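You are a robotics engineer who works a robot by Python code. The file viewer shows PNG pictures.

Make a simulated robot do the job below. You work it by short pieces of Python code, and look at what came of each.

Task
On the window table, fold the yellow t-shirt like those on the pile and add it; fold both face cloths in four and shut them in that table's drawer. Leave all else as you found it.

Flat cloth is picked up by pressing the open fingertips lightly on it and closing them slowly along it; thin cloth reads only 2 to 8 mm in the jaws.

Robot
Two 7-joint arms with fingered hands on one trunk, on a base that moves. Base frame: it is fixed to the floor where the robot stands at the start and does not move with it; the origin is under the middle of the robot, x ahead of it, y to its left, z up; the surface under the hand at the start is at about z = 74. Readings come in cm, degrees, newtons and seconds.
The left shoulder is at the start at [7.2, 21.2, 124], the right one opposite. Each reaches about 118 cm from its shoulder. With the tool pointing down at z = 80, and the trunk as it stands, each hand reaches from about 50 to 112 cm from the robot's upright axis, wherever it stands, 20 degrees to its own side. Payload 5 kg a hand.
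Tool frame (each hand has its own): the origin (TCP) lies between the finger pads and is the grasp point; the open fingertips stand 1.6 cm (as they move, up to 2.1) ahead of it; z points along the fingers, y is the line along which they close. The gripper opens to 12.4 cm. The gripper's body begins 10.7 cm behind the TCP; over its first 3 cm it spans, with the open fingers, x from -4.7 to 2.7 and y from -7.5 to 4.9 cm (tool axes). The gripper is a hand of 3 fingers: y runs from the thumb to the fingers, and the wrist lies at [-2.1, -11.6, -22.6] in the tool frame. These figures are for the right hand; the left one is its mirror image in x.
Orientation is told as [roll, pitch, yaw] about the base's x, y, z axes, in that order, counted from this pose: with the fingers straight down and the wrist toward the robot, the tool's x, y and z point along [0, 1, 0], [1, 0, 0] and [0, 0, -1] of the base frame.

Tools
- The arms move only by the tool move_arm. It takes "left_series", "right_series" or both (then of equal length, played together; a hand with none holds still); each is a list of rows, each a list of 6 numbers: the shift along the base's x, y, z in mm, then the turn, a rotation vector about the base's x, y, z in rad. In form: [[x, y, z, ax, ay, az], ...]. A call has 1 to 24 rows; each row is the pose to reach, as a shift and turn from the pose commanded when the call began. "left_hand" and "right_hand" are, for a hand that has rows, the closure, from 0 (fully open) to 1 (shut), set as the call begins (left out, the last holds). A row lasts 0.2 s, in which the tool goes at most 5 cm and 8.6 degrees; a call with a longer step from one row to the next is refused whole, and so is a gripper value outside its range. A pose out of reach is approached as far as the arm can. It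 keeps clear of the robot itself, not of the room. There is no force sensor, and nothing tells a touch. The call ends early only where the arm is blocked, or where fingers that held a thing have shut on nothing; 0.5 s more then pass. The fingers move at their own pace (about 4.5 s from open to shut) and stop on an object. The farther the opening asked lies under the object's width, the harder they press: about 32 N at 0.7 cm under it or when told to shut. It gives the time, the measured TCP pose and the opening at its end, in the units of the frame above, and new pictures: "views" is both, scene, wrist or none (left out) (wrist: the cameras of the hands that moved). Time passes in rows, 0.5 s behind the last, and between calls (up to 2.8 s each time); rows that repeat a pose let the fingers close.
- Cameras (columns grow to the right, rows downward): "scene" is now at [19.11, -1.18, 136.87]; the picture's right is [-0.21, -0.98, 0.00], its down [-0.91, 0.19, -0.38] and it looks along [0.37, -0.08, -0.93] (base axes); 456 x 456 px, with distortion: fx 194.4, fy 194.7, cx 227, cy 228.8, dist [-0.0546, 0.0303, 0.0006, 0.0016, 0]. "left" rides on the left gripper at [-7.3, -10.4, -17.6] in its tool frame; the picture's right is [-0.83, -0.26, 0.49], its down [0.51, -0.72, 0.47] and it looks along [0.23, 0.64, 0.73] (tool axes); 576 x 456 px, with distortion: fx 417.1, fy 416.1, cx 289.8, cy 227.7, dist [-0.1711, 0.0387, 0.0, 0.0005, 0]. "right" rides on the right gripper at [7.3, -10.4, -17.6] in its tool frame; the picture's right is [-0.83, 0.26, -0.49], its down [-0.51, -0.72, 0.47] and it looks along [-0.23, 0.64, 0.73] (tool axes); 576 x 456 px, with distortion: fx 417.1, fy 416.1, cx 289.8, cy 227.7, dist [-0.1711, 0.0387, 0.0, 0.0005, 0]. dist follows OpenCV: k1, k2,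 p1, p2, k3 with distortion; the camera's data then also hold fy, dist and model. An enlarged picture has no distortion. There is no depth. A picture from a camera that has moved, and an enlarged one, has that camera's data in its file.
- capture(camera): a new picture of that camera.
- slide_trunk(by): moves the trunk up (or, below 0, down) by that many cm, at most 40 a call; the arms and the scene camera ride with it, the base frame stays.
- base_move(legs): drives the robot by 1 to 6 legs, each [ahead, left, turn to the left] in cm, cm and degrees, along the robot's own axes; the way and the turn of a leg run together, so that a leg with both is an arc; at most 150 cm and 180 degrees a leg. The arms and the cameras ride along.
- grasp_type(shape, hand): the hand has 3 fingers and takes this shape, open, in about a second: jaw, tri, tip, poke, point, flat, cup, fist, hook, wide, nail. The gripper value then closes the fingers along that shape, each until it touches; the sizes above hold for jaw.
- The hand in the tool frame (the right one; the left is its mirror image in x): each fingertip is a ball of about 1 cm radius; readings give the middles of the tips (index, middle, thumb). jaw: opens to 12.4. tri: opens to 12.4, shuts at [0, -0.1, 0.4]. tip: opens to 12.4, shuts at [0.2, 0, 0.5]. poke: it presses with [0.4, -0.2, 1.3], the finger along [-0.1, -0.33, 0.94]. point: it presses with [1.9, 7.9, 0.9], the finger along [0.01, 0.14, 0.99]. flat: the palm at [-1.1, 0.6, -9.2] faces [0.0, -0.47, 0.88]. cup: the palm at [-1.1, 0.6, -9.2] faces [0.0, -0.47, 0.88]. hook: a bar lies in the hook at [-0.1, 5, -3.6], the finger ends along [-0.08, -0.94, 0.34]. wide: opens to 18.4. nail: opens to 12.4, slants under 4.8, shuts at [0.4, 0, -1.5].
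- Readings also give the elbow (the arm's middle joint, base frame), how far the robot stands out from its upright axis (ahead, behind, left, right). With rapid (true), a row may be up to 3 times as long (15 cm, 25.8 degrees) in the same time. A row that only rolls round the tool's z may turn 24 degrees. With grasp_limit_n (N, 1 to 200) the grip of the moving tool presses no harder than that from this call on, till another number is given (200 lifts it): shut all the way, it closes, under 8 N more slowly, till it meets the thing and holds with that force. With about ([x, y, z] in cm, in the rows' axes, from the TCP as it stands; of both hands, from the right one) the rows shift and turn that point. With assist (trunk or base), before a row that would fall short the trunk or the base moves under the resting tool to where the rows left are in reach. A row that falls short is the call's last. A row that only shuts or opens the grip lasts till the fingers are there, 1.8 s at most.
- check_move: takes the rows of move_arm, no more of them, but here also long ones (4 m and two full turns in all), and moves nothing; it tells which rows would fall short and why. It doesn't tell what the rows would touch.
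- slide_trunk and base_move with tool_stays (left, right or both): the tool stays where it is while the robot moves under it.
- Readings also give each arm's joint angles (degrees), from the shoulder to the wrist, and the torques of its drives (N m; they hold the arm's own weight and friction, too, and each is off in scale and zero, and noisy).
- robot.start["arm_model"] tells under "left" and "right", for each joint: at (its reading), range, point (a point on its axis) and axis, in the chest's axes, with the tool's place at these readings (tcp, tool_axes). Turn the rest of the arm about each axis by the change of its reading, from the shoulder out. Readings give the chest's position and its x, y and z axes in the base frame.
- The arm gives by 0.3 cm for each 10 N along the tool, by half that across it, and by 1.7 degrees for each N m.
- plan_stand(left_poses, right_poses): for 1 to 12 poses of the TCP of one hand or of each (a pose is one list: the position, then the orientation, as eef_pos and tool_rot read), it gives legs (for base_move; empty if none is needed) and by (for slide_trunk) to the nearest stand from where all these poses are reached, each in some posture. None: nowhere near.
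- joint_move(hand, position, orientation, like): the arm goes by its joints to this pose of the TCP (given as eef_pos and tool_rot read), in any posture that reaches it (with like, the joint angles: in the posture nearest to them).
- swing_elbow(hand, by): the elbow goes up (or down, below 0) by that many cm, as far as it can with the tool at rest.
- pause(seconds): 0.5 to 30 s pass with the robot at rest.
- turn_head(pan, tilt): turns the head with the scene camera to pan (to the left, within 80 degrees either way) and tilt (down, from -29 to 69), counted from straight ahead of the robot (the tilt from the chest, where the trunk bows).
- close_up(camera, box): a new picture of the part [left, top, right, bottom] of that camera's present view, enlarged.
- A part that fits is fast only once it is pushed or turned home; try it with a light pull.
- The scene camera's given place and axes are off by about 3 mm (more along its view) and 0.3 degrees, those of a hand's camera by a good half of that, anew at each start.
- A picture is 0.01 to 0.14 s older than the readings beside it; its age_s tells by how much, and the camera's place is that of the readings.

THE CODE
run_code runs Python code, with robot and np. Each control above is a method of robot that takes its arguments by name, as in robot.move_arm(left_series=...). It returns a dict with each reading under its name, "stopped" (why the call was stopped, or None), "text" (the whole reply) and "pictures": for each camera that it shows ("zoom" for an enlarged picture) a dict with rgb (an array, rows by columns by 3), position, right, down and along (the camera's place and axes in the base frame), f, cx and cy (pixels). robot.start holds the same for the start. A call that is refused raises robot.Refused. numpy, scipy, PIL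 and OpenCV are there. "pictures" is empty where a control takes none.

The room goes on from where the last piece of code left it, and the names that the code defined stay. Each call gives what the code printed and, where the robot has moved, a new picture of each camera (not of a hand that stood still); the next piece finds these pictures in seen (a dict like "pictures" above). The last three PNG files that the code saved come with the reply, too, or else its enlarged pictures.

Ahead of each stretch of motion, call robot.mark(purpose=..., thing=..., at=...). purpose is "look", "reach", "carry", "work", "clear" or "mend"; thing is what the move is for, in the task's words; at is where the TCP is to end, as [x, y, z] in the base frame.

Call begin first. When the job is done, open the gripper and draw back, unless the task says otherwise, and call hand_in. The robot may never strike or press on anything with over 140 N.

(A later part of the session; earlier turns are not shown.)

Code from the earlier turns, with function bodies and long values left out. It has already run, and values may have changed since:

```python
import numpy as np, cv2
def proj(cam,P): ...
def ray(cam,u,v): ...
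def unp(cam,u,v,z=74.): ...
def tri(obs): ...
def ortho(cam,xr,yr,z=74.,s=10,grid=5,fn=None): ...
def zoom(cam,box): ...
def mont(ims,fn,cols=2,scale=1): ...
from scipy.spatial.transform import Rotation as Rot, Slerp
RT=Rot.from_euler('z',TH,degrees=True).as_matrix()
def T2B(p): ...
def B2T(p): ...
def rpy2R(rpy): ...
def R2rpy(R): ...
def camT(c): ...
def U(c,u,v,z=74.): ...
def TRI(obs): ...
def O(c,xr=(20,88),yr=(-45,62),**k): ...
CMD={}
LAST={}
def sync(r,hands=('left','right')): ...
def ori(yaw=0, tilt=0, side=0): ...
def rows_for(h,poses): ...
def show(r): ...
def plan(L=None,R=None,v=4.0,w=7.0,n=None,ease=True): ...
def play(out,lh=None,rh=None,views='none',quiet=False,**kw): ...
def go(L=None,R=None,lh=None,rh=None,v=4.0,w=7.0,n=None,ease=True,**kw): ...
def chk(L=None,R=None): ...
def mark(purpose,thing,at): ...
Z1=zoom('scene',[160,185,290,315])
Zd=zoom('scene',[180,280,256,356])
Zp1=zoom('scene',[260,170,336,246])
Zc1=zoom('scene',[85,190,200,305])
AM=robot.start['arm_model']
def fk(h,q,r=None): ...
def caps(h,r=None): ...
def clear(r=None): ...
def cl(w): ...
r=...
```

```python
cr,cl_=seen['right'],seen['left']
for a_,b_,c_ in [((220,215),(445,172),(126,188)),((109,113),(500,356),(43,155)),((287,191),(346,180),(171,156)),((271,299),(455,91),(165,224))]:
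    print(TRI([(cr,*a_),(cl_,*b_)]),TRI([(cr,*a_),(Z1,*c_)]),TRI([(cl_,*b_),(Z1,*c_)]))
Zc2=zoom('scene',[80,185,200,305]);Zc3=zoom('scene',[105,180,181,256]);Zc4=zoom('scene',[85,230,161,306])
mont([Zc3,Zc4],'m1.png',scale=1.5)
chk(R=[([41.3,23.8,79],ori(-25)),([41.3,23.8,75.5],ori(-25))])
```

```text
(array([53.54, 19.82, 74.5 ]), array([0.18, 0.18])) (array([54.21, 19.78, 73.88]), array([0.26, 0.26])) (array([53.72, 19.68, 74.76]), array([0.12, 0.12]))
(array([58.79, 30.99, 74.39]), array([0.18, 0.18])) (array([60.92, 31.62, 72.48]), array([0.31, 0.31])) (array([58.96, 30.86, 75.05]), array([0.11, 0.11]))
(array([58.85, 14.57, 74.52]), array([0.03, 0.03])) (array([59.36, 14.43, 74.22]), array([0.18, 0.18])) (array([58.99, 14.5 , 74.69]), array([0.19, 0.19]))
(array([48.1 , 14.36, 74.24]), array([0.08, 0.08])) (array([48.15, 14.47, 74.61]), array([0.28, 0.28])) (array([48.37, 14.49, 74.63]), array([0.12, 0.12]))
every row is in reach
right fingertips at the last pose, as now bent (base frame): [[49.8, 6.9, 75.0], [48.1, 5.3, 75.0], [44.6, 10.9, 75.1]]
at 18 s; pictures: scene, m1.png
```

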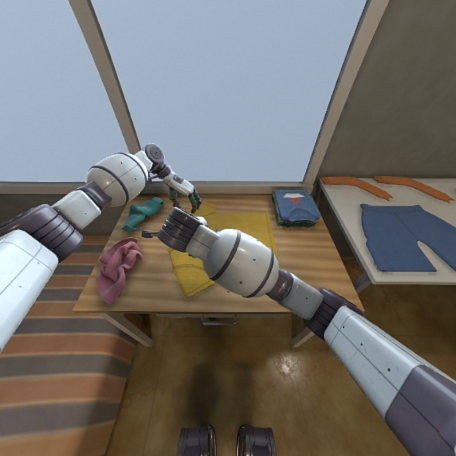

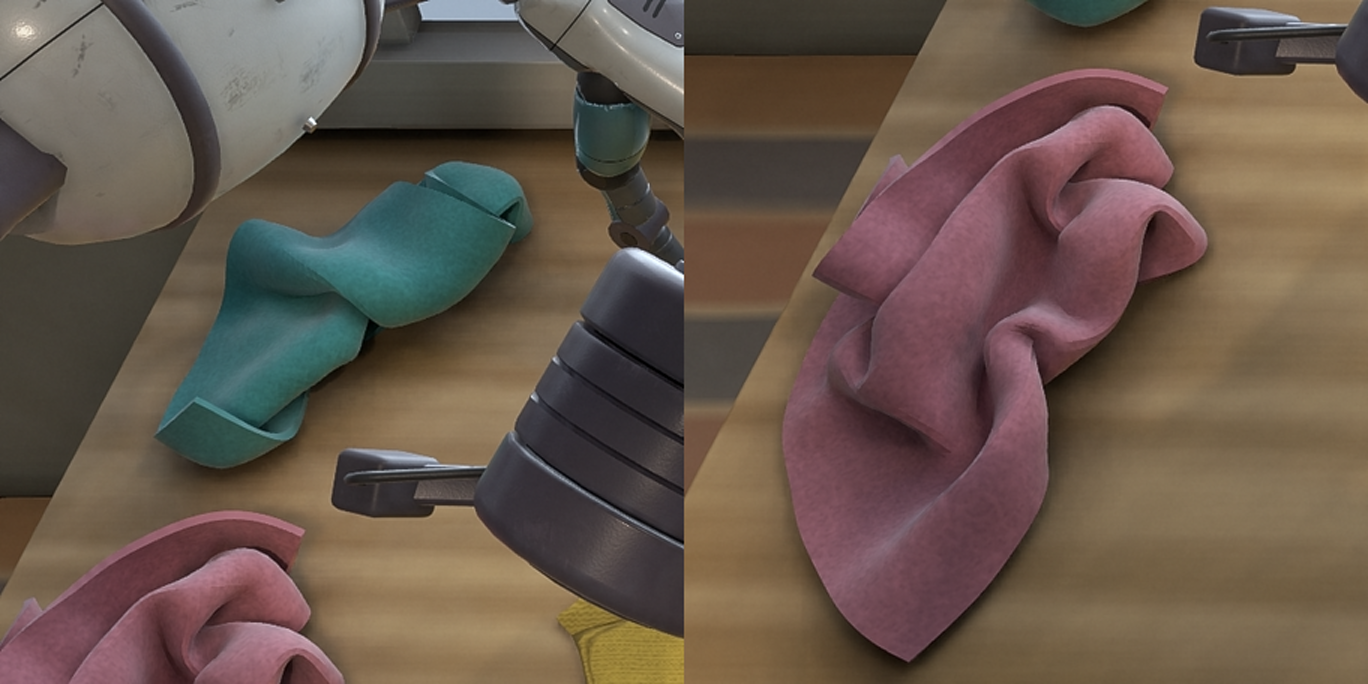

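```python
r=go(L=[([65.8,23.7,78.5],None),([65.8,23.6,75.6],None)],R=[([41.3,23.8,78.5],ori(-25)),([41.3,23.8,75.6],ori(-25))],v=2,views='both')
print(clear(), r['left_fingertips'],r['right_fingertips'],r['left_joint torques'],r['right_joint torques'])
```

```text
left pos [65.75 23.57 75.64] err [-0.05 -0.03  0.04] rpy [  0.1   0.1 -99.9] w 4.56 elb [ 27.  45. 105.] q [89.6, 25.9, -63.5, 48.3, 100.0, -79.6, -87.5]
right pos [41.33 23.83 75.81] err [0.03 0.03 0.21] rpy [  0.   -0.2 -25.1] w 4.52 elb [ 15. -13.  85.] q [60.5, 0.9, -63.2, 99.2, -7.7, -111.1, 81.8]
[(3.4, 'fore', 'cam'), (6.1, 'fore', 'fore')] [[-0.82, 3.18, 0.46], [1.55, 3.22, 0.53], [-0.02, -3.27, 0.33]] [[0.8, 3.26, 0.55], [-1.49, 3.21, 0.49], [0.0, -3.44, 0.38]] [53.88, 4.18, 15.06, 5.89, 2.17, -0.51, 0.09] [27.05, -10.31, 7.54, 10.63, -0.74, 0.5, 0.09]
at 20 s; pictures: scene, right, left
```

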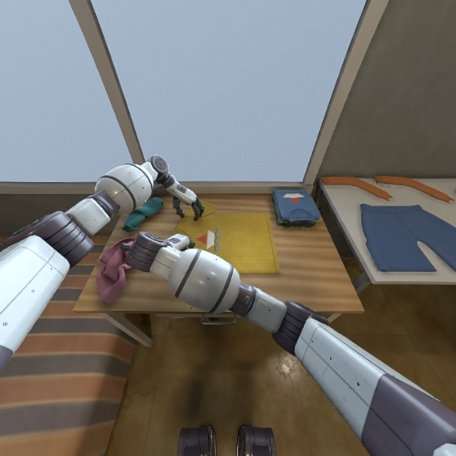

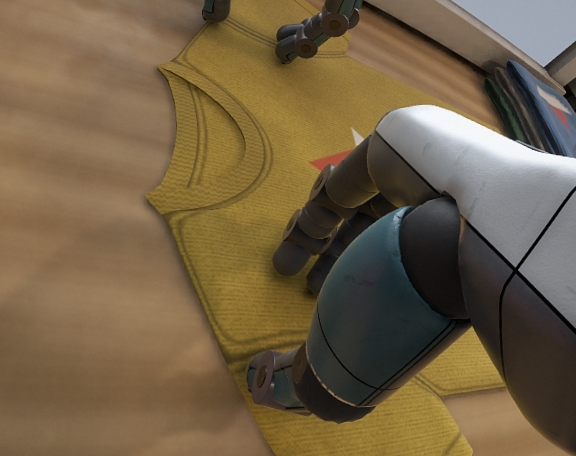

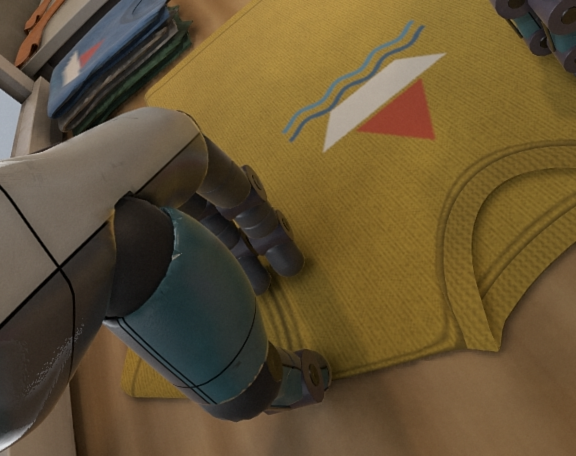

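```python
def hold(n,hands=('left','right'),**kw):
    return play({h:[CMD[h]]*n for h in hands},**kw)
r=go(L=[([65.8,23.6,75.3],None)],n=1)
print(r['left_fingertips'],r['left_joint torques'])
r=hold(9,lh=1,rh=1,views='both')
print(r['left_fingertips'],r['right_fingertips'],r['left_joint torques'],r['right_joint torques'])
```

```text
left pos [65.72 23.55 75.44] err [-0.08 -0.05  0.14] rpy [  0.1   0.  -99.9] w 4.56 elb [ 27.  45. 105.] q [89.5, 25.8, -63.5, 48.2, 100.0, -79.6, -87.6]
right pos [41.33 23.83 75.81] err [0.03 0.03 0.21] rpy [  0.   -0.2 -25.1] w 4.54 elb [ 15. -13.  85.] q [60.5, 0.9, -63.2, 99.2, -7.7, -111.1, 81.9]
[[-0.82, 3.18, 0.46], [1.55, 3.22, 0.53], [-0.02, -3.27, 0.33]] [51.66, 4.52, 13.39, 5.68, 1.71, -0.51, 0.04]
left pos [65.65 23.59 75.44] err [-0.15 -0.01  0.14] rpy [  -0.     0.1 -100. ] w 0.0 elb [ 27.  45. 105.] q [89.5, 25.8, -63.5, 48.2, 100.0, -79.7, -87.5]
right pos [41.35 23.84 75.84] err [0.05 0.04 0.24] rpy [  0.2  -0.1 -25.1] w 0.0 elb [ 15. -13.  85.] q [60.5, 0.9, -63.1, 99.2, -7.7, -111.0, 81.8]
[[-0.85, -0.11, 0.34], [1.8, 0.17, 0.35], [0.36, -1.02, 0.34]] [[0.94, 0.63, 0.51], [-1.82, 0.44, 0.4], [0.07, -1.04, 0.41]] [52.96, 4.2, 13.92, 5.81, 1.27, 0.68, -0.09] [26.02, -11.13, 6.38, 11.24, -0.24, -0.27, -0.19]
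at 25 s; pictures: scene, right, left
```

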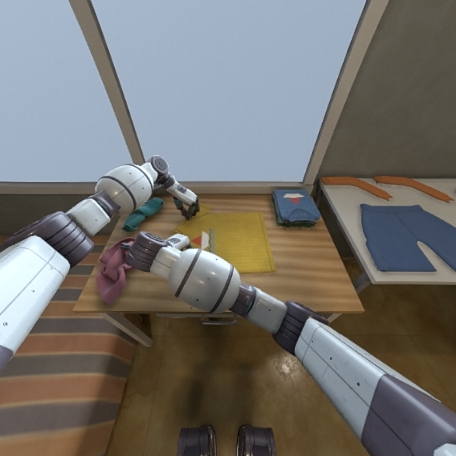

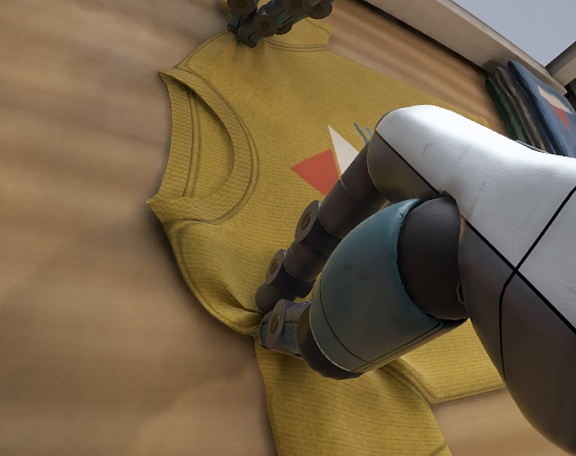

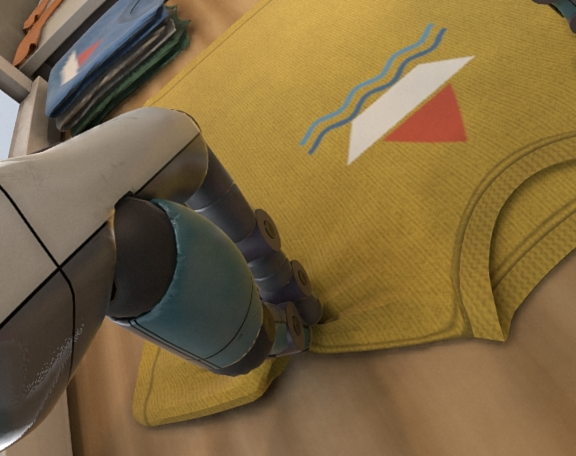

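```python
mont([zoom('right',[190,230,400,400]),zoom('left',[200,250,410,420])],'m1.png')
mark('work','yellow t-shirt',[64,19,88])
r=go(L=[([65.5,23,79],None),([64.5,19.5,88],ori(-97))],R=[([41.2,23.2,79],None),([40,19.3,88],ori(-18))],v=2.5,views='both')
print(clear(),r['left_fingertips'],r['right_fingertips'])
```

```text
left pos [64.5  19.5  88.02] err [-0.   -0.    0.02] rpy [  0.    0.3 -97. ] w 0.0 elb [ 28.  49. 109.] q [94.7, 30.3, -63.7, 63.8, 100.8, -80.7, -70.5]
right pos [40.06 19.24 87.96] err [ 0.06 -0.06 -0.04] rpy [  0.2   0.2 -17.9] w 0.0 elb [ 7. -5. 82.] q [48.9, -9.2, -43.0, 114.0, -26.3, -115.1, 46.7]
[(6.6, 'fore', 'cam'), (10.3, 'upper', 'cam')] [[-0.85, -0.11, 0.34], [1.8, 0.17, 0.35], [0.26, -0.85, 0.4]] [[1.01, 0.65, 0.54], [-1.74, 0.27, 0.29], [-0.05, -0.8, 0.33]]
at 27 s; pictures: scene, right, left, m1.png
```

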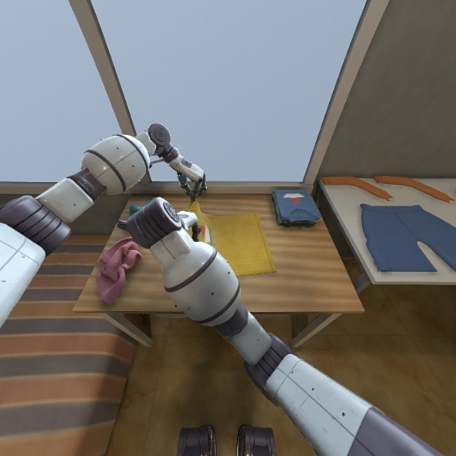

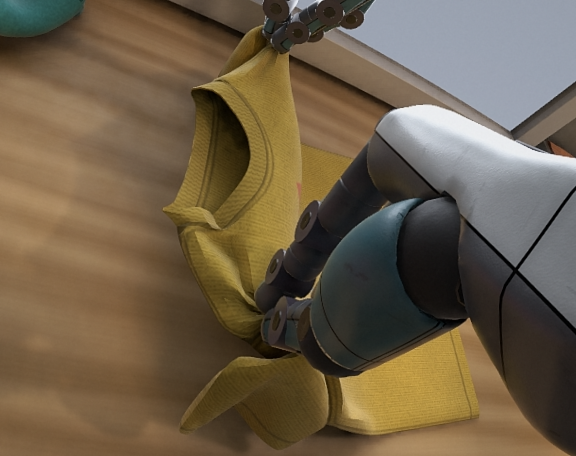

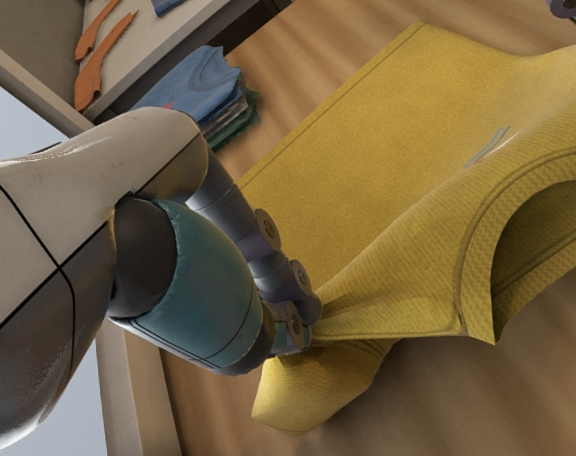

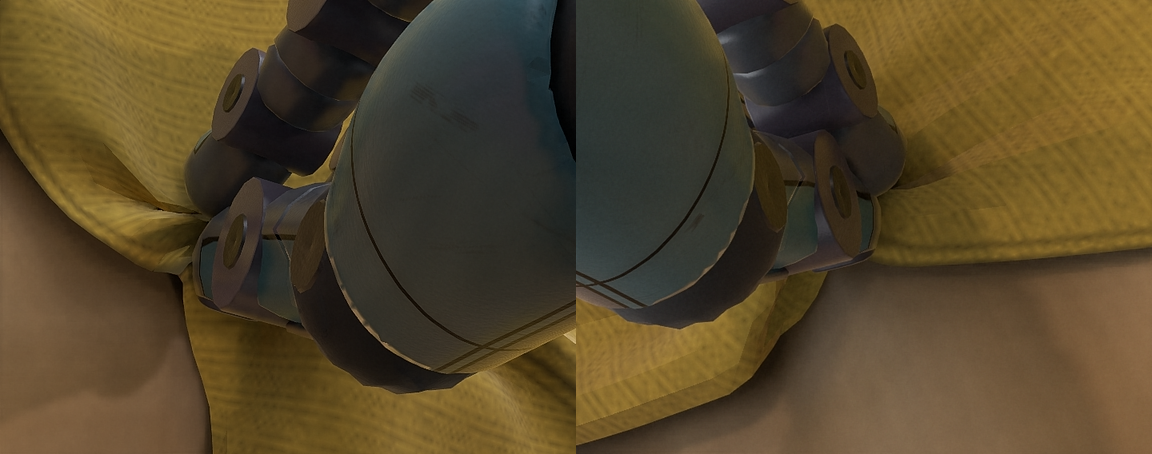

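```python
def pair(c,ang,half):
    e=np.array([np.cos(np.radians(ang)),np.sin(np.radians(ang)),0]); c=np.array(c,float)
    return c+e*half,c-e*half
WP=[((52,13,102),8,ori(-88),ori(0,10)),((48,10,113),35,ori(-62,5),ori(25,15)),((40,11,116),70,ori(-30,12),ori(45,15)),((32,11,116),90,ori(-15,15),ori(55,15))]
L=[(pair(c,a_,12.3)[0],ol) for c,a_,ol,orr in WP];R=[(pair(c,a_,12.3)[1],orr) for c,a_,ol,orr in WP]
out=plan(L,R,v=3.2);print(len(out['left']),[round(np.linalg.norm(p[0]-q[0]),1) for p,q in zip(out['left'],out['right'])])
chk(out['left'][:24],out['right'][:24]);
```

```text
20 [np.float64(24.5), np.float64(24.5), np.float64(24.5), np.float64(24.5), np.float64(24.5), np.float64(24.6), np.float64(24.7), np.float64(24.6), np.float64(24.6), np.float64(24.6), np.float64(24.5), np.float64(24.4), np.float64(24.4), np.float64(24.6), np.float64(24.6), np.float64(24.5), np.float64(24.5), np.float64(24.6), np.float64(24.6), np.float64(24.6)]
left hand would fall short: row 19, 20 (row 19: joint 4 at its end (1 is at the shoulder); short by 2.6 cm and 3.0 degrees; the last pose is in reach with the trunk moved by -15.0 cm; with assist the robot looks for a place from which the rows are in reach)
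right hand would fall short: row 9, 10, 11, 12, 13, 14, 15, 16, 17, 18, 19, 20 (row 9: joint 2, 6 at its end (1 is at the shoulder); short by 3.4 cm and 6.0 degrees; another posture of the arm reaches the last pose; with assist the robot looks for a place from which the rows are in reach)
left fingertips at the last pose, as now bent (base frame): [[37.4, 10.5, 115.7], [39.2, 12.5, 115.7], [37.5, 11.9, 115.4]]
right fingertips at the last pose, as now bent (base frame): [[29.8, -10.7, 115.6], [30.9, -13.2, 115.7], [29.2, -12.3, 115.5]]
at 28 s; pictures: scene
```

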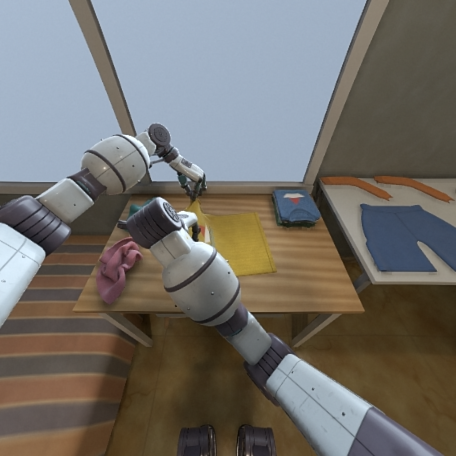

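```python
from scipy.optimize import least_squares
def ik(h,p,R,q0,elb=None,wq=0.002):
    lo,hi=np.array(AM[h]['range']).T
    def f(q):
        P,Rm=fk(h,q)
        e=[P[7]-p,20*Rot.from_matrix(Rm@R.T).as_rotvec(),wq*(q-q0)]
        if elb is not None: e.append([0.1*(P[3][2]-elb)])
        return np.concatenate(e)
    s=least_squares(f,np.clip(q0,lo+.01,hi-.01),bounds=(lo,hi))
    P,Rm=fk(h,s.x); return s.x,P,np.linalg.norm(P[7]-p)
def family(h,p,R,q0,zs):
    q=np.array(q0,float)
    for z in zs:
        q,P,e=ik(h,np.array(p,float),R,q,elb=z); print(z,'q',q.round(0),'elb',P[3].round(0),'e %.2f'%e)
family('right',*CMD['right'],[64.1,10.6,-58.5,112.1,2.8,-108.3,67.7],[85,90,100,110,120])
family('right',[32,-1.3,116],ori(55,5),[79,31,-40,74,48,-67,4],[100,110,120,130,140])
family('left',[32,23.3,116],ori(-15,5),[94.7,30.3,-63.7,63.8,100.8,-80.7,-70.5],[100,110,120,130,140])
```

```text
85 q [  83.   13.  -74.  115.   22. -115.   94.] elb [ 27. -22.  98.] e 0.29
90 q [  84.   13.  -76.  114.   24. -115.   96.] elb [ 28. -23.  99.] e 0.19
100 q [  87.   13.  -79.  114.   27. -115.  100.] elb [ 29. -22. 101.] e 0.02
110 q [ 100.   14.  -91.  114.   39. -108.  112.] elb [ 32. -23. 110.] e 0.00
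120 q [ 113.   12. -104.  114.   49.  -98.  122.] elb [ 35. -22. 120.] e 0.00
100 q [  78.   29.  -19.  136.   75. -109.   19.] elb [ 23. -37. 100.] e 0.00
110 q [ 89.  45. -35. 136.  82. -90.  23.] elb [ 20. -48. 110.] e 0.00
120 q [105.  56. -55. 136.  86. -74.  25.] elb [ 16. -53. 120.] e 0.00
130 q [129.  61. -82. 136.  91. -60.  26.] elb [ 13. -55. 130.] e 0.00
140 q [ 156.   59. -112.  136.   96.  -46.   25.] elb [  9. -55. 140.] e 0.00
100 q [  80.   43.  -20.  144.   64. -115.   49.] elb [ 18.  59. 105.] e 0.20
110 q [  85.   51.  -27.  144.   68. -108.   53.] elb [ 16.  63. 110.] e 0.16
120 q [102.  63. -48. 144.  72. -92.  59.] elb [ 11.  69. 120.] e 0.16
130 q [132.  69. -82. 144.  75. -79.  63.] elb [  7.  71. 130.] e 0.16
140 q [ 167.   66. -120.  144.   77.  -65.   67.] elb [  3.  70. 140.] e 0.17
at 28 s; pictures: none, as the robot has not moved
```

```python
def mk(WP,half=12.3): 
    return [(pair(c,a_,half)[0],ol) for c,a_,ol,orr in WP],[(pair(c,a_,half)[1],orr) for c,a_,ol,orr in WP]
def chkplan(out):
    r=robot.check_move(**{h+'_series':rows_for(h,ps[:24]) for h,ps in out.items()}); print(len(next(iter(out.values()))),'\n'.join(l for l in r['text'].split('\n') if 'fingertips' not in l))
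for WP in ([((54,13,96),8,ori(-88),ori(15,18)),((53,10,111),35,ori(-62,0),ori(40,22)),((45,11,116),70,ori(-35,3),ori(55,15)),((35,11,115),90,ori(-20,5),ori(60,5))],
 [((56,12,94),15,ori(-85),ori(25,10)),((56,10,108),45,ori(-55,0),ori(50,10)),((47,11,116),75,ori(-35,3),ori(60,10)),((35,11,115),90,ori(-20,5),ori(60,5))]):
    chkplan(plan(*mk(WP),v=3.2))
```

```text
23 every row is in reach
24 every row is in reach
at 28 s; pictures: scene
```

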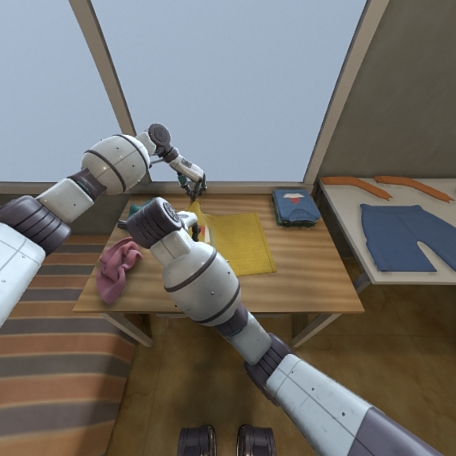

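```python
WP=[((54,13,96),8,ori(-88),ori(15,18)),((53,10,111),35,ori(-62,0),ori(40,22)),((45,11,116),70,ori(-35,3),ori(55,15)),((35,11,115),90,ori(-20,5),ori(60,5))]
mark('work','yellow t-shirt',[35,23.3,115])
r=play(plan(*mk(WP),v=3.2),views='both'); print(clear())
Z=zoom('scene',[130,100,330,330])
```

```text
left pos [ 35.03  23.3  115.  ] err [0.03 0.   0.  ] rpy [ -0.1  -5.2 -20. ] w 0.0 elb [  9.  70. 122.] q [108.0, 66.2, -58.9, 140.6, 71.6, -81.8, 53.0]
right pos [ 35.03  -1.25 114.93] err [ 0.03  0.05 -0.07] rpy [ 0.  -4.9 60. ] w 0.0 elb [ 21. -42. 103.] q [81.0, 36.3, -25.9, 131.3, 79.1, -97.7, 12.8]
[(17.6, 'fing', 'fing'), (19.0, 'hand', 'hand')]
at 33 s; pictures: scene, right, left, 050_zoom.png
```

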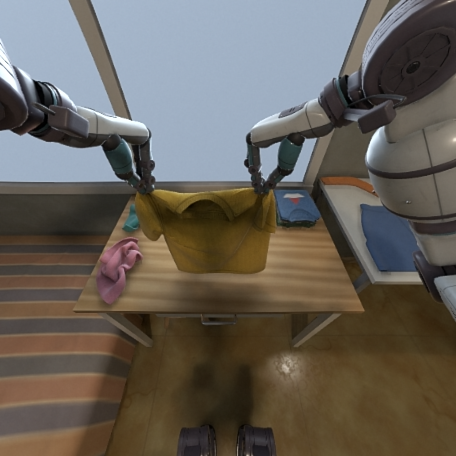

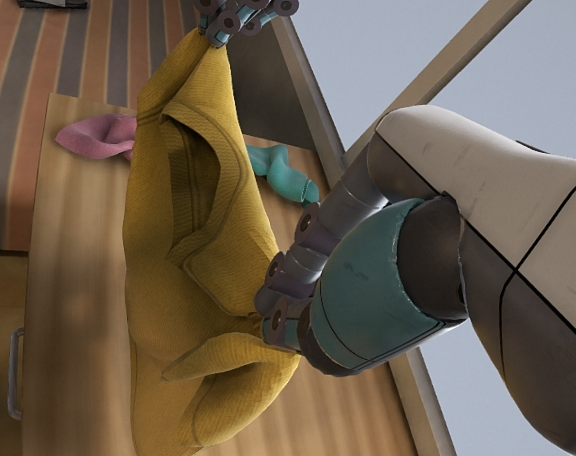

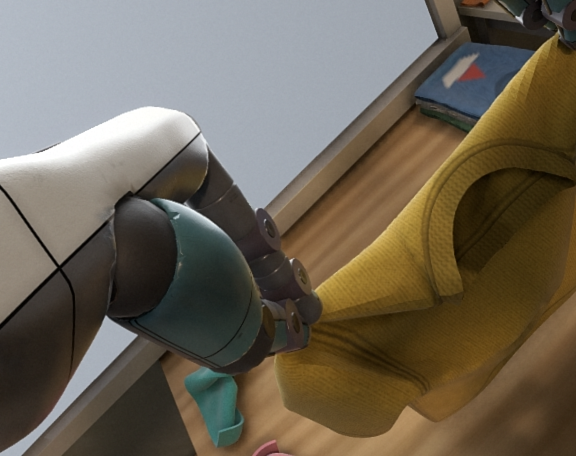

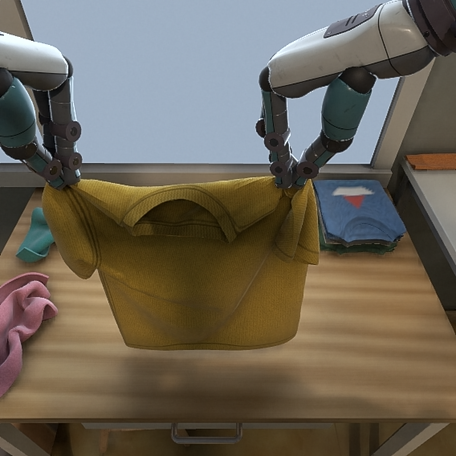

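```python
for z in (75,78,81,84):
    print(z,U(Z,210,349,z),U(Z,127,346,z),U(Z,294,341,z),'|',U(seen['right'],124,240,z),U(seen['right'],132,400,z),'|',U(seen['left'],500,370,z),U(seen['left'],440,422,z))
mont([zoom('right',[60,0,360,240]),zoom('right',[60,220,360,456]),zoom('left',[260,200,576,456]),zoom('scene',[125,160,290,290])],'m1.png')
```

```text
75 [35.87  8.45 75.  ] [36.49 24.16 75.  ] [37.56 -7.56 75.  ] | [36.35 27.25 75.  ] [36.17  2.93 75.  ] | [36.67 13.4  75.  ] [37.55 23.49 75.  ]
78 [34.26  8.33 78.  ] [34.86 23.31 78.  ] [35.87 -6.92 78.  ] | [35.62 25.39 78.  ] [35.45  2.36 78.  ] | [35.85 13.79 78.  ] [36.69 23.33 78.  ]
81 [32.66  8.22 81.  ] [33.22 22.46 81.  ] [34.19 -6.29 81.  ] | [34.9  23.53 81.  ] [34.73  1.78 81.  ] | [35.03 14.17 81.  ] [35.83 23.18 81.  ]
84 [31.06  8.11 84.  ] [31.59 21.62 84.  ] [32.51 -5.65 84.  ] | [34.17 21.66 84.  ] [34.02  1.2  84.  ] | [34.22 14.55 84.  ] [34.96 23.03 84.  ]
at 37 s; pictures: m1.png
```

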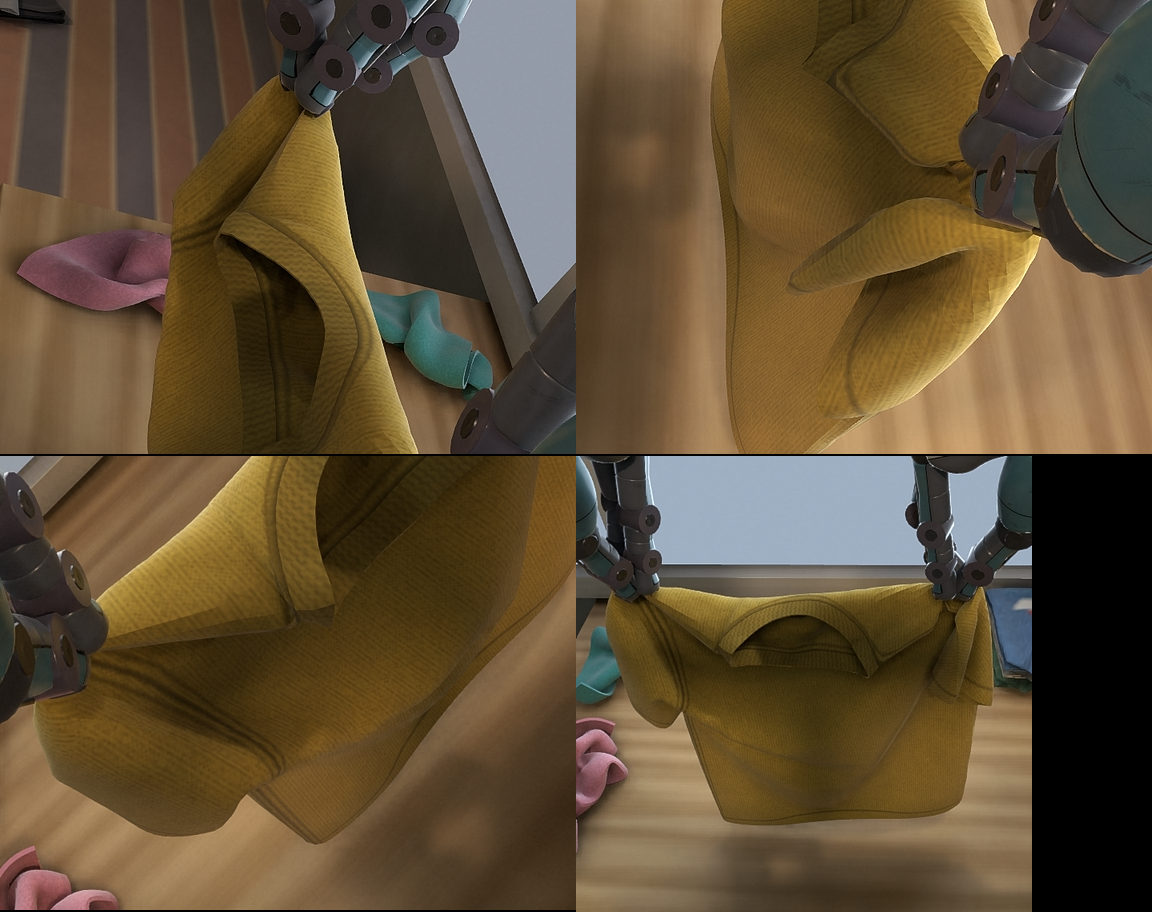

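```python
WP=[((30,12.5,114.5),90,ori(-35,0),ori(60,0)),((35,12.5,111.3),90,ori(-32,0),ori(60,0)),((50,12.5,95.5),90,ori(-28,-3),ori(62,-3)),((63,12.5,82),90,ori(-25,-8),ori(65,-5)),((68,12.5,77.5),90,ori(-25,-10),ori(65,-5))]
L,R=mk(WP)
chk(L,R)
o1=plan(L[:1],R[:1],n=6)
mark('work','yellow t-shirt',L[-1][0])
r=play(o1,quiet=True)
out=plan(L[1:],R[1:],v=2.8); chkplan(out)
r=play(out,views='both')
Z=zoom('scene',[140,150,320,330]);O(Z,z=74.5,fn='o1.png');
```

```text
every row is in reach
left fingertips at the last pose, as now bent (base frame): [[71.6, 0.0, 77.1], [73.7, 1.8, 77.1], [72.0, 1.4, 77.3]]
right fingertips at the last pose, as now bent (base frame): [[63.6, -21.7, 77.0], [65.4, -23.3, 76.9], [63.6, -23.1, 77.2]]
22 every row is in reach
left pos [67.97 24.76 77.49] err [-0.03 -0.04 -0.01] rpy [ -0.1   9.9 -25.2] w 0.0 elb [ 24.  53. 107.] q [91.8, 36.0, -74.6, 73.1, 65.3, -57.5, 12.0]
right pos [68.01  0.17 77.49] err [ 0.01 -0.03 -0.01] rpy [ 0.1  4.9 64.9] w 0.0 elb [ 26. -28.  99.] q [81.1, 19.3, -48.2, 63.1, 67.0, -70.1, -38.6]
at 44 s; pictures: scene, right, left, o1.png
```

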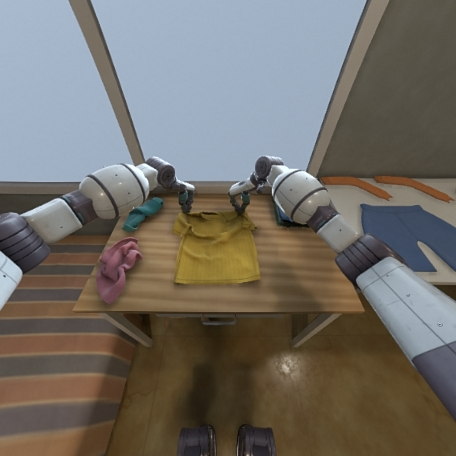

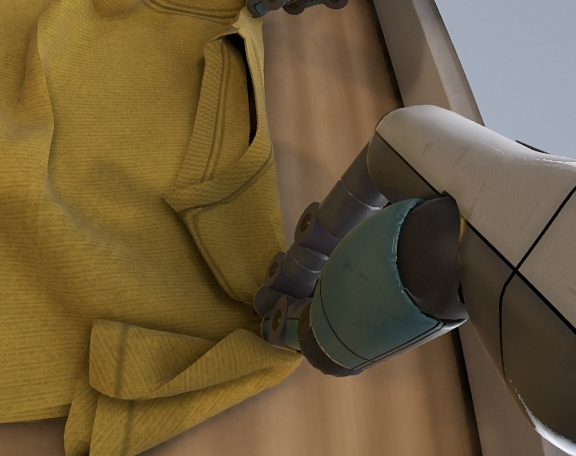

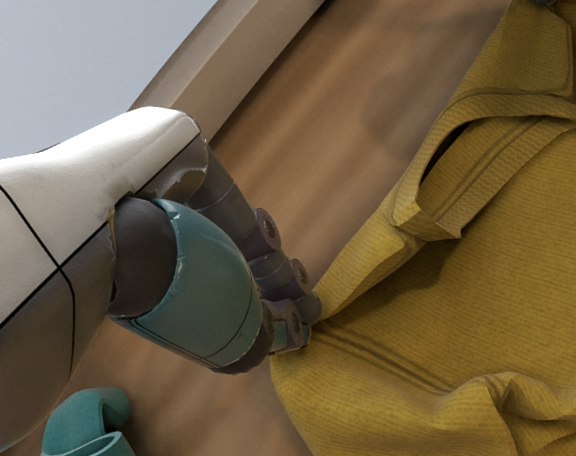

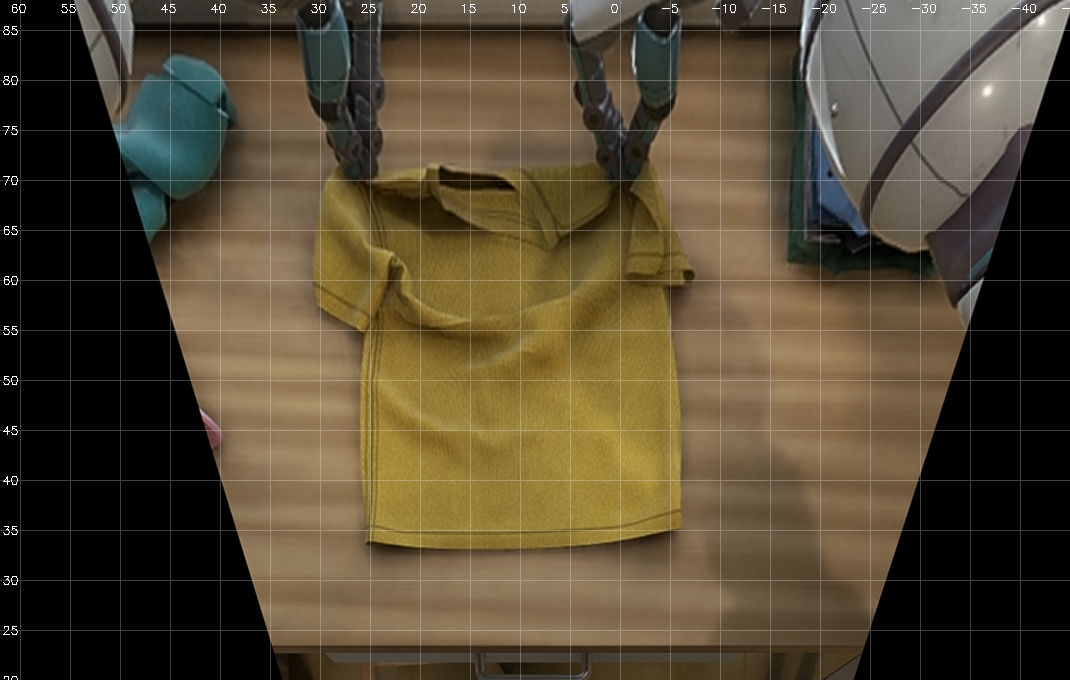

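```python
mark('clear','yellow t-shirt',[70,30,88])
r=hold(5,lh=cl(3.5),rh=cl(3.5),quiet=True)
r=go(L=[([70,25.5,80],None),([70,30,88],ori(-40))],R=[([70,-0.5,80],None),([70,-5,88],ori(60))],v=3,views='both')
Z=zoom('scene',[150,170,300,320]);O(Z,z=74.5,xr=(22,85),yr=(-22,42),s=13,fn='o1.png');
```

```text
left pos [70.   30.04 88.01] err [-0.    0.04  0.01] rpy [ -0.2   0.1 -39.9] w 3.64 elb [ 22.  57. 111.] q [94.0, 42.8, -67.6, 75.0, 80.6, -55.4, -13.8]
right pos [70.01 -5.02 88.  ] err [ 0.01 -0.02  0.  ] rpy [-0.1  0.  60.1] w 3.44 elb [ 26. -33. 102.] q [84.2, 25.0, -43.7, 69.0, 70.5, -72.9, -34.1]
at 48 s; pictures: scene, right, left, o1.png
```

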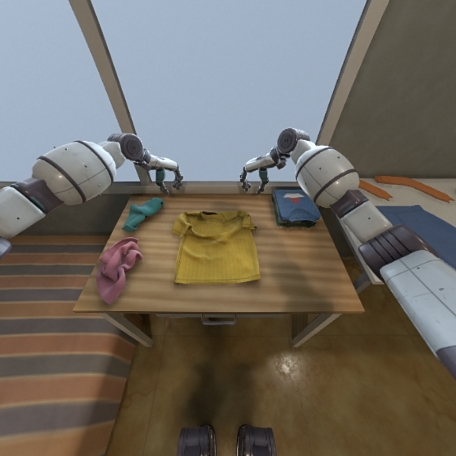

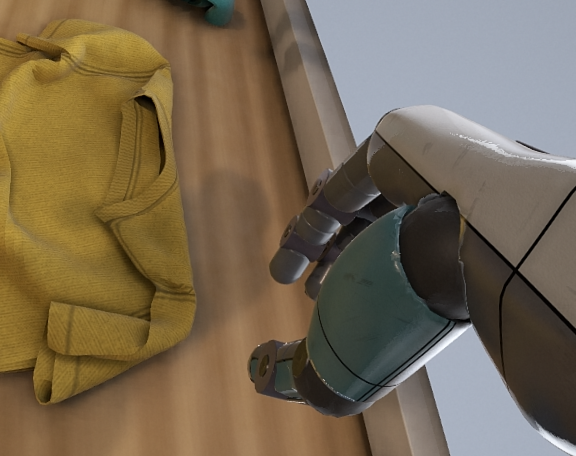

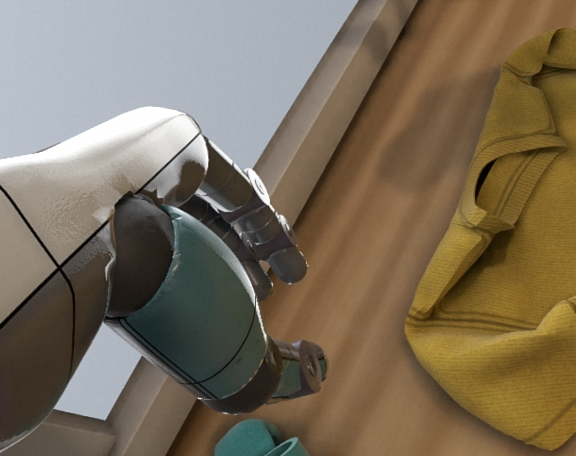

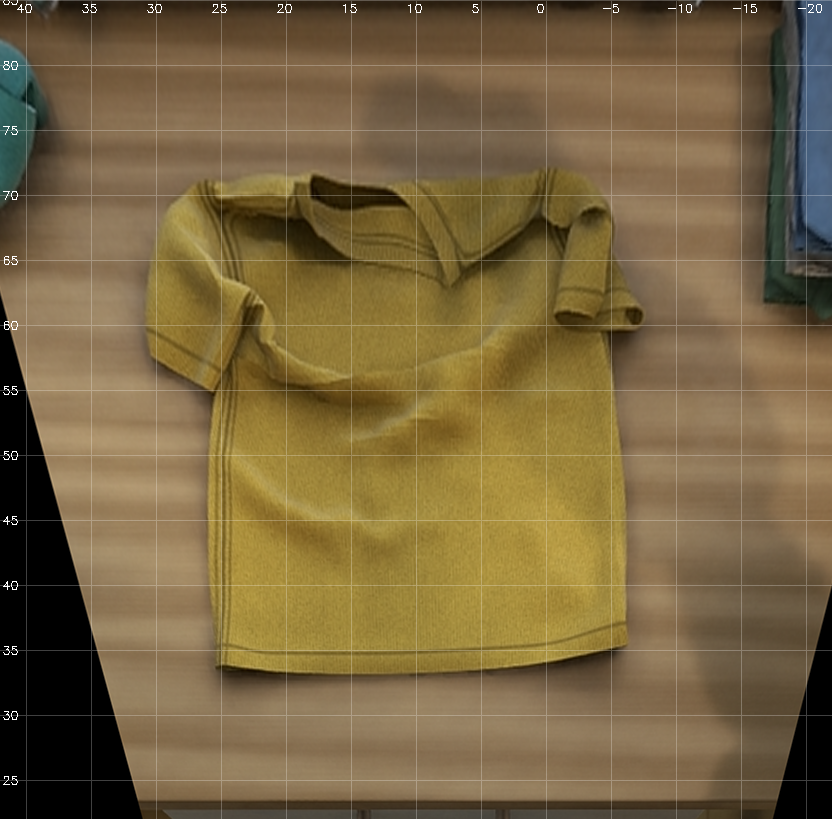

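```python
za=zoom('scene',[168,190,244,266]);zb=zoom('scene',[200,190,276,266])
mont([za,zb],'m1.png',scale=1.5)
ra=zoom('right',[0,0,260,206]);rb=zoom('right',[0,200,270,414]);la=zoom('left',[340,10,576,220]);lb=zoom('left',[340,240,576,456])
mont([ra,rb,la,lb],'m2.png',scale=1.2)
```

```text
at 48 s; pictures: m1.png, m2.png
```

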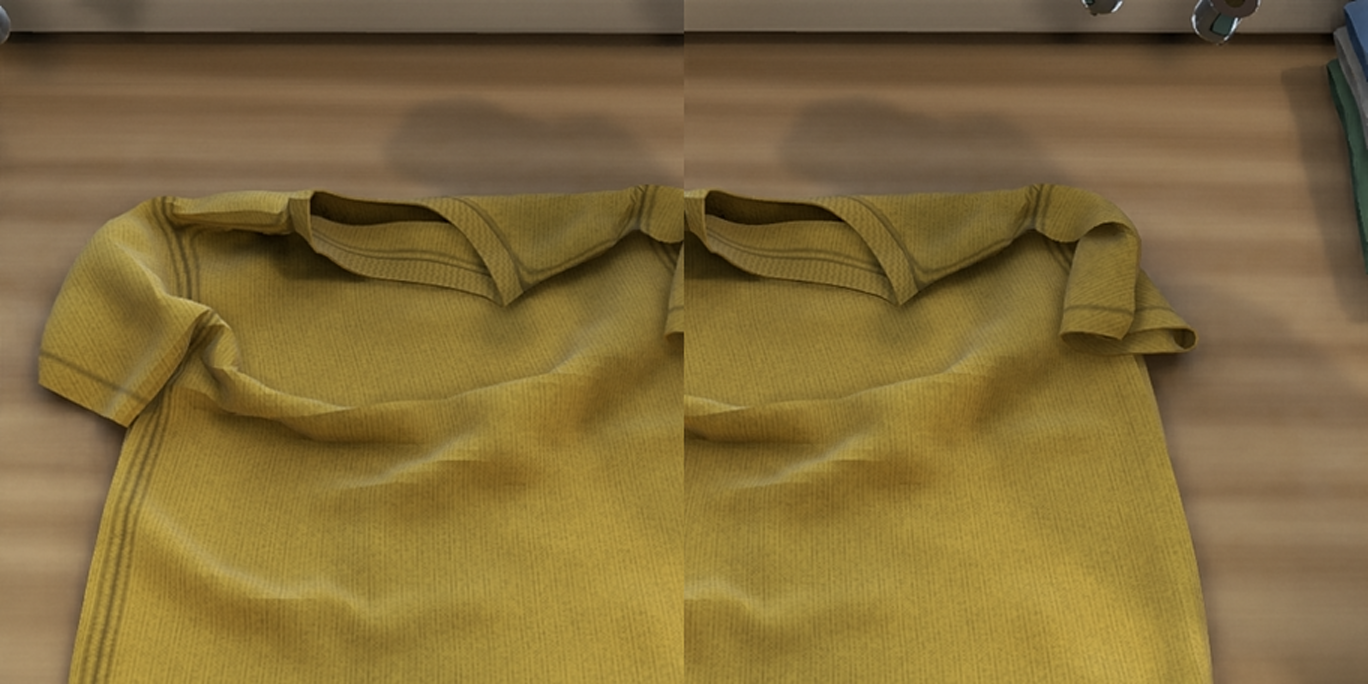

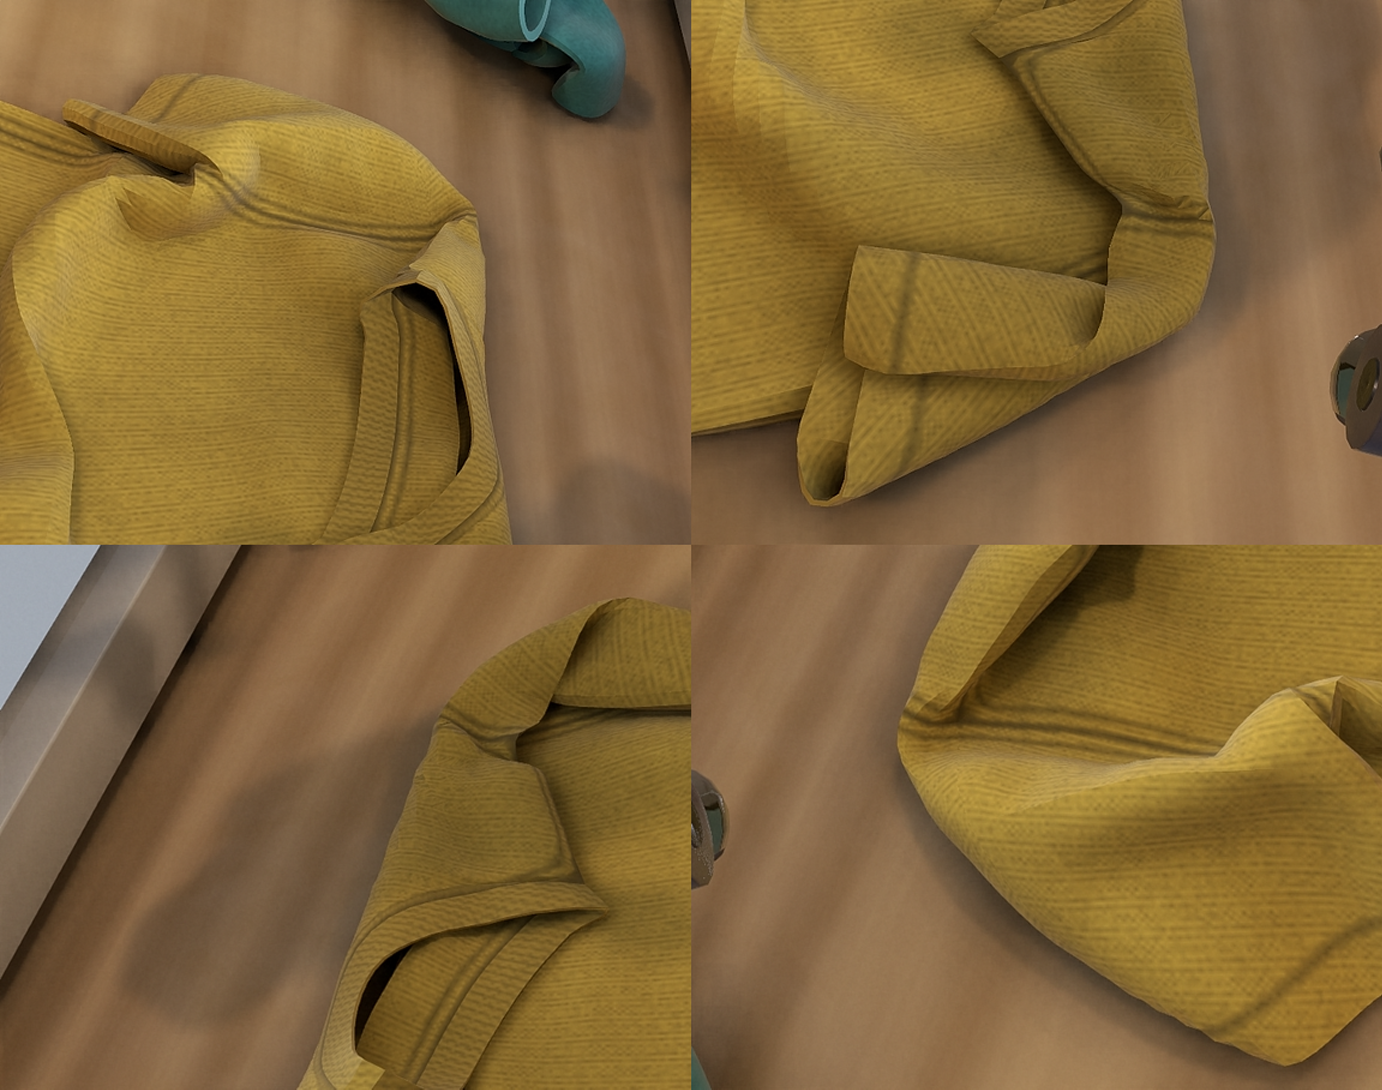

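```python
A_=lambda u,v:(za,u/1.5,v/1.5);B_=lambda u,v:(zb,(u-684)/1.5,v/1.5)
RA=lambda u,v:(ra,u/1.2,v/1.2);RB=lambda u,v:(rb,(u-691)/1.2,v/1.2);LA=lambda u,v:(la,u/1.2,(v-545)/1.2);LB=lambda u,v:(lb,(u-691)/1.2,(v-545)/1.2)
print('R collar tip',TRI([A_(507,307),RB(975,35),LA(610,910)]))
print('L collar tip',TRI([A_(313,250),RA(360,305)]))
print('R slv corner',TRI([B_(1061,331),RB(860,246)]))
print('R slv fold1',TRI([B_(1130,337),RB(850,360)]))
print('R slv fold2',TRI([B_(1196,341),RB(828,503)]))
print('R shoulder',TRI([B_(1035,230),RB(1122,203),LA(517,758)]))
print('R shoulder fold',TRI([B_(1040,186),RB(1213,220),LA(440,720)]))
print('L shoulder fold',TRI([A_(165,198),RA(475,215),LB(902,712)]))
print('L slv low corner',TRI([A_(128,425),RA(65,104)]))
print('L slv fold',TRI([A_(40,383),LB(1286,1065)]))
print('L pit',TRI([A_(210,308),RA(200,170),LB(1338,678)]))
```

```text
R collar tip (array([61.99,  7.54, 75.06]), array([0.3 , 0.18, 0.23]))
L collar tip (array([63.19, 16.95, 78.12]), array([0.05, 0.05]))
R slv corner (array([58.92, -0.49, 76.83]), array([0.03, 0.03]))
R slv fold1 (array([58.84, -3.71, 76.6 ]), array([0.14, 0.14]))
R slv fold2 (array([58.68, -7.03, 76.41]), array([0.03, 0.03]))
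R shoulder (array([66.59,  1.02, 75.63]), array([0.74, 0.31, 0.53]))
R shoulder fold (array([69.37,  0.29, 76.45]), array([0.32, 0.18, 0.21]))
L shoulder fold (array([68.53, 25.51, 76.61]), array([0.17, 0.26, 0.22]))
L slv low corner (array([53.32, 25.  , 76.52]), array([0.07, 0.07]))
L slv fold (array([56.9 , 30.03, 75.29]), array([0.01, 0.01]))
L pit (array([58.05, 21.2 , 78.94]), array([0.35, 0.42, 0.09]))
at 48 s; pictures: none, as the robot has not moved
```

```python
def curve(o1,cam2,pts2,zr=(73,85)):
    # best z on ray o1 whose projection lies on polyline pts2 of cam2
    c,u,v=o1; zs=np.arange(zr[0],zr[1],.05); P=np.array([unp(c,u,v,z) for z in zs]); uv,_=proj(cam2,P)
    pts2=np.array(pts2,float); D=np.concatenate([np.linspace(pts2[i],pts2[i+1],40) for i in range(len(pts2)-1)])
    d=np.linalg.norm(uv[:,None]-D[None],axis=2).min(1); i=d.argmin(); return B2T(P[i]),round(d[i],1)
e_ra=[RA(*p)[1:] for p in [(360,305),(362,370),(350,450),(325,540)]]
for p in [(345,270),(375,277),(400,279),(450,287)]: print(curve(A_(*p),ra,e_ra))
chk(L=[([60,16,83],ori(-20,25)),([63,14,77.4],ori(-20,25)),([70,13,83],ori(-20,5)),([78,11.5,77],ori(-20,-10))],
    R=[([59.5,-1.5,82],ori(80)),([59.5,-1.5,77.4],ori(80)),([62,-7,82],ori(80)),([65,-13,80],ori(80))]);
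```

```text
(array([63.5 , 15.53, 76.45]), np.float64(0.5))
(array([63.44, 14.04, 76.  ]), np.float64(0.5))
(array([63.3 , 12.76, 76.  ]), np.float64(0.4))
(array([62.88, 10.2 , 75.85]), np.float64(0.8))
every row is in reach
left fingertips at the last pose, as now bent (base frame): [[78.7, -17.6, 76.0], [80.3, -15.8, 76.0], [75.2, -13.5, 77.2]]
right fingertips at the last pose, as now bent (base frame): [[57.5, -31.3, 79.5], [59.6, -32.5, 79.6], [55.5, -36.6, 79.6]]
at 48 s; pictures: scene
```

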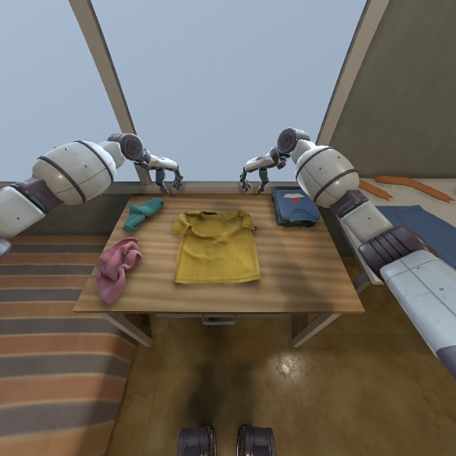

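```python
mark('mend','yellow t-shirt',[65.3,13,77.6])
r=go(L=[([60,19,85],ori(-15,30)),([60.5,13.3,79.5],ori(-5,40)),([62,13,77.6],ori(-5,40))],R=[([66,-7,88],ori(70)),([63,-8,87],ori(78)),([62,-8,86],ori(80))],lh=cl(3.0),rh=cl(2.5),v=3.5,quiet=True)
r=go(L=[([65.3,13,77.55],None)],v=1.2,views='both');print(clear())
mont([zoom('right',[60,0,360,240]),zoom('left',[150,180,450,420])],'m1.png')
```

```text
left pos [65.29 12.96 77.56] err [-0.01 -0.04  0.01] rpy [ -0.  -40.1  -5.1] w 2.88 elb [10. 48. 87.] q [55.7, 28.5, -50.1, 96.3, -27.3, -44.4, 70.3]
right pos [62.03 -7.98 85.97] err [ 0.03  0.02 -0.03] rpy [ 0.   0.1 79.8] w 2.29 elb [ 22. -37. 100.] q [79.2, 30.6, -42.4, 76.9, 80.5, -80.6, -50.9]
[(14.8, 'hand', 'fing'), (15.4, 'fing', 'fing')]
at 53 s; pictures: scene, right, left, m1.png
```

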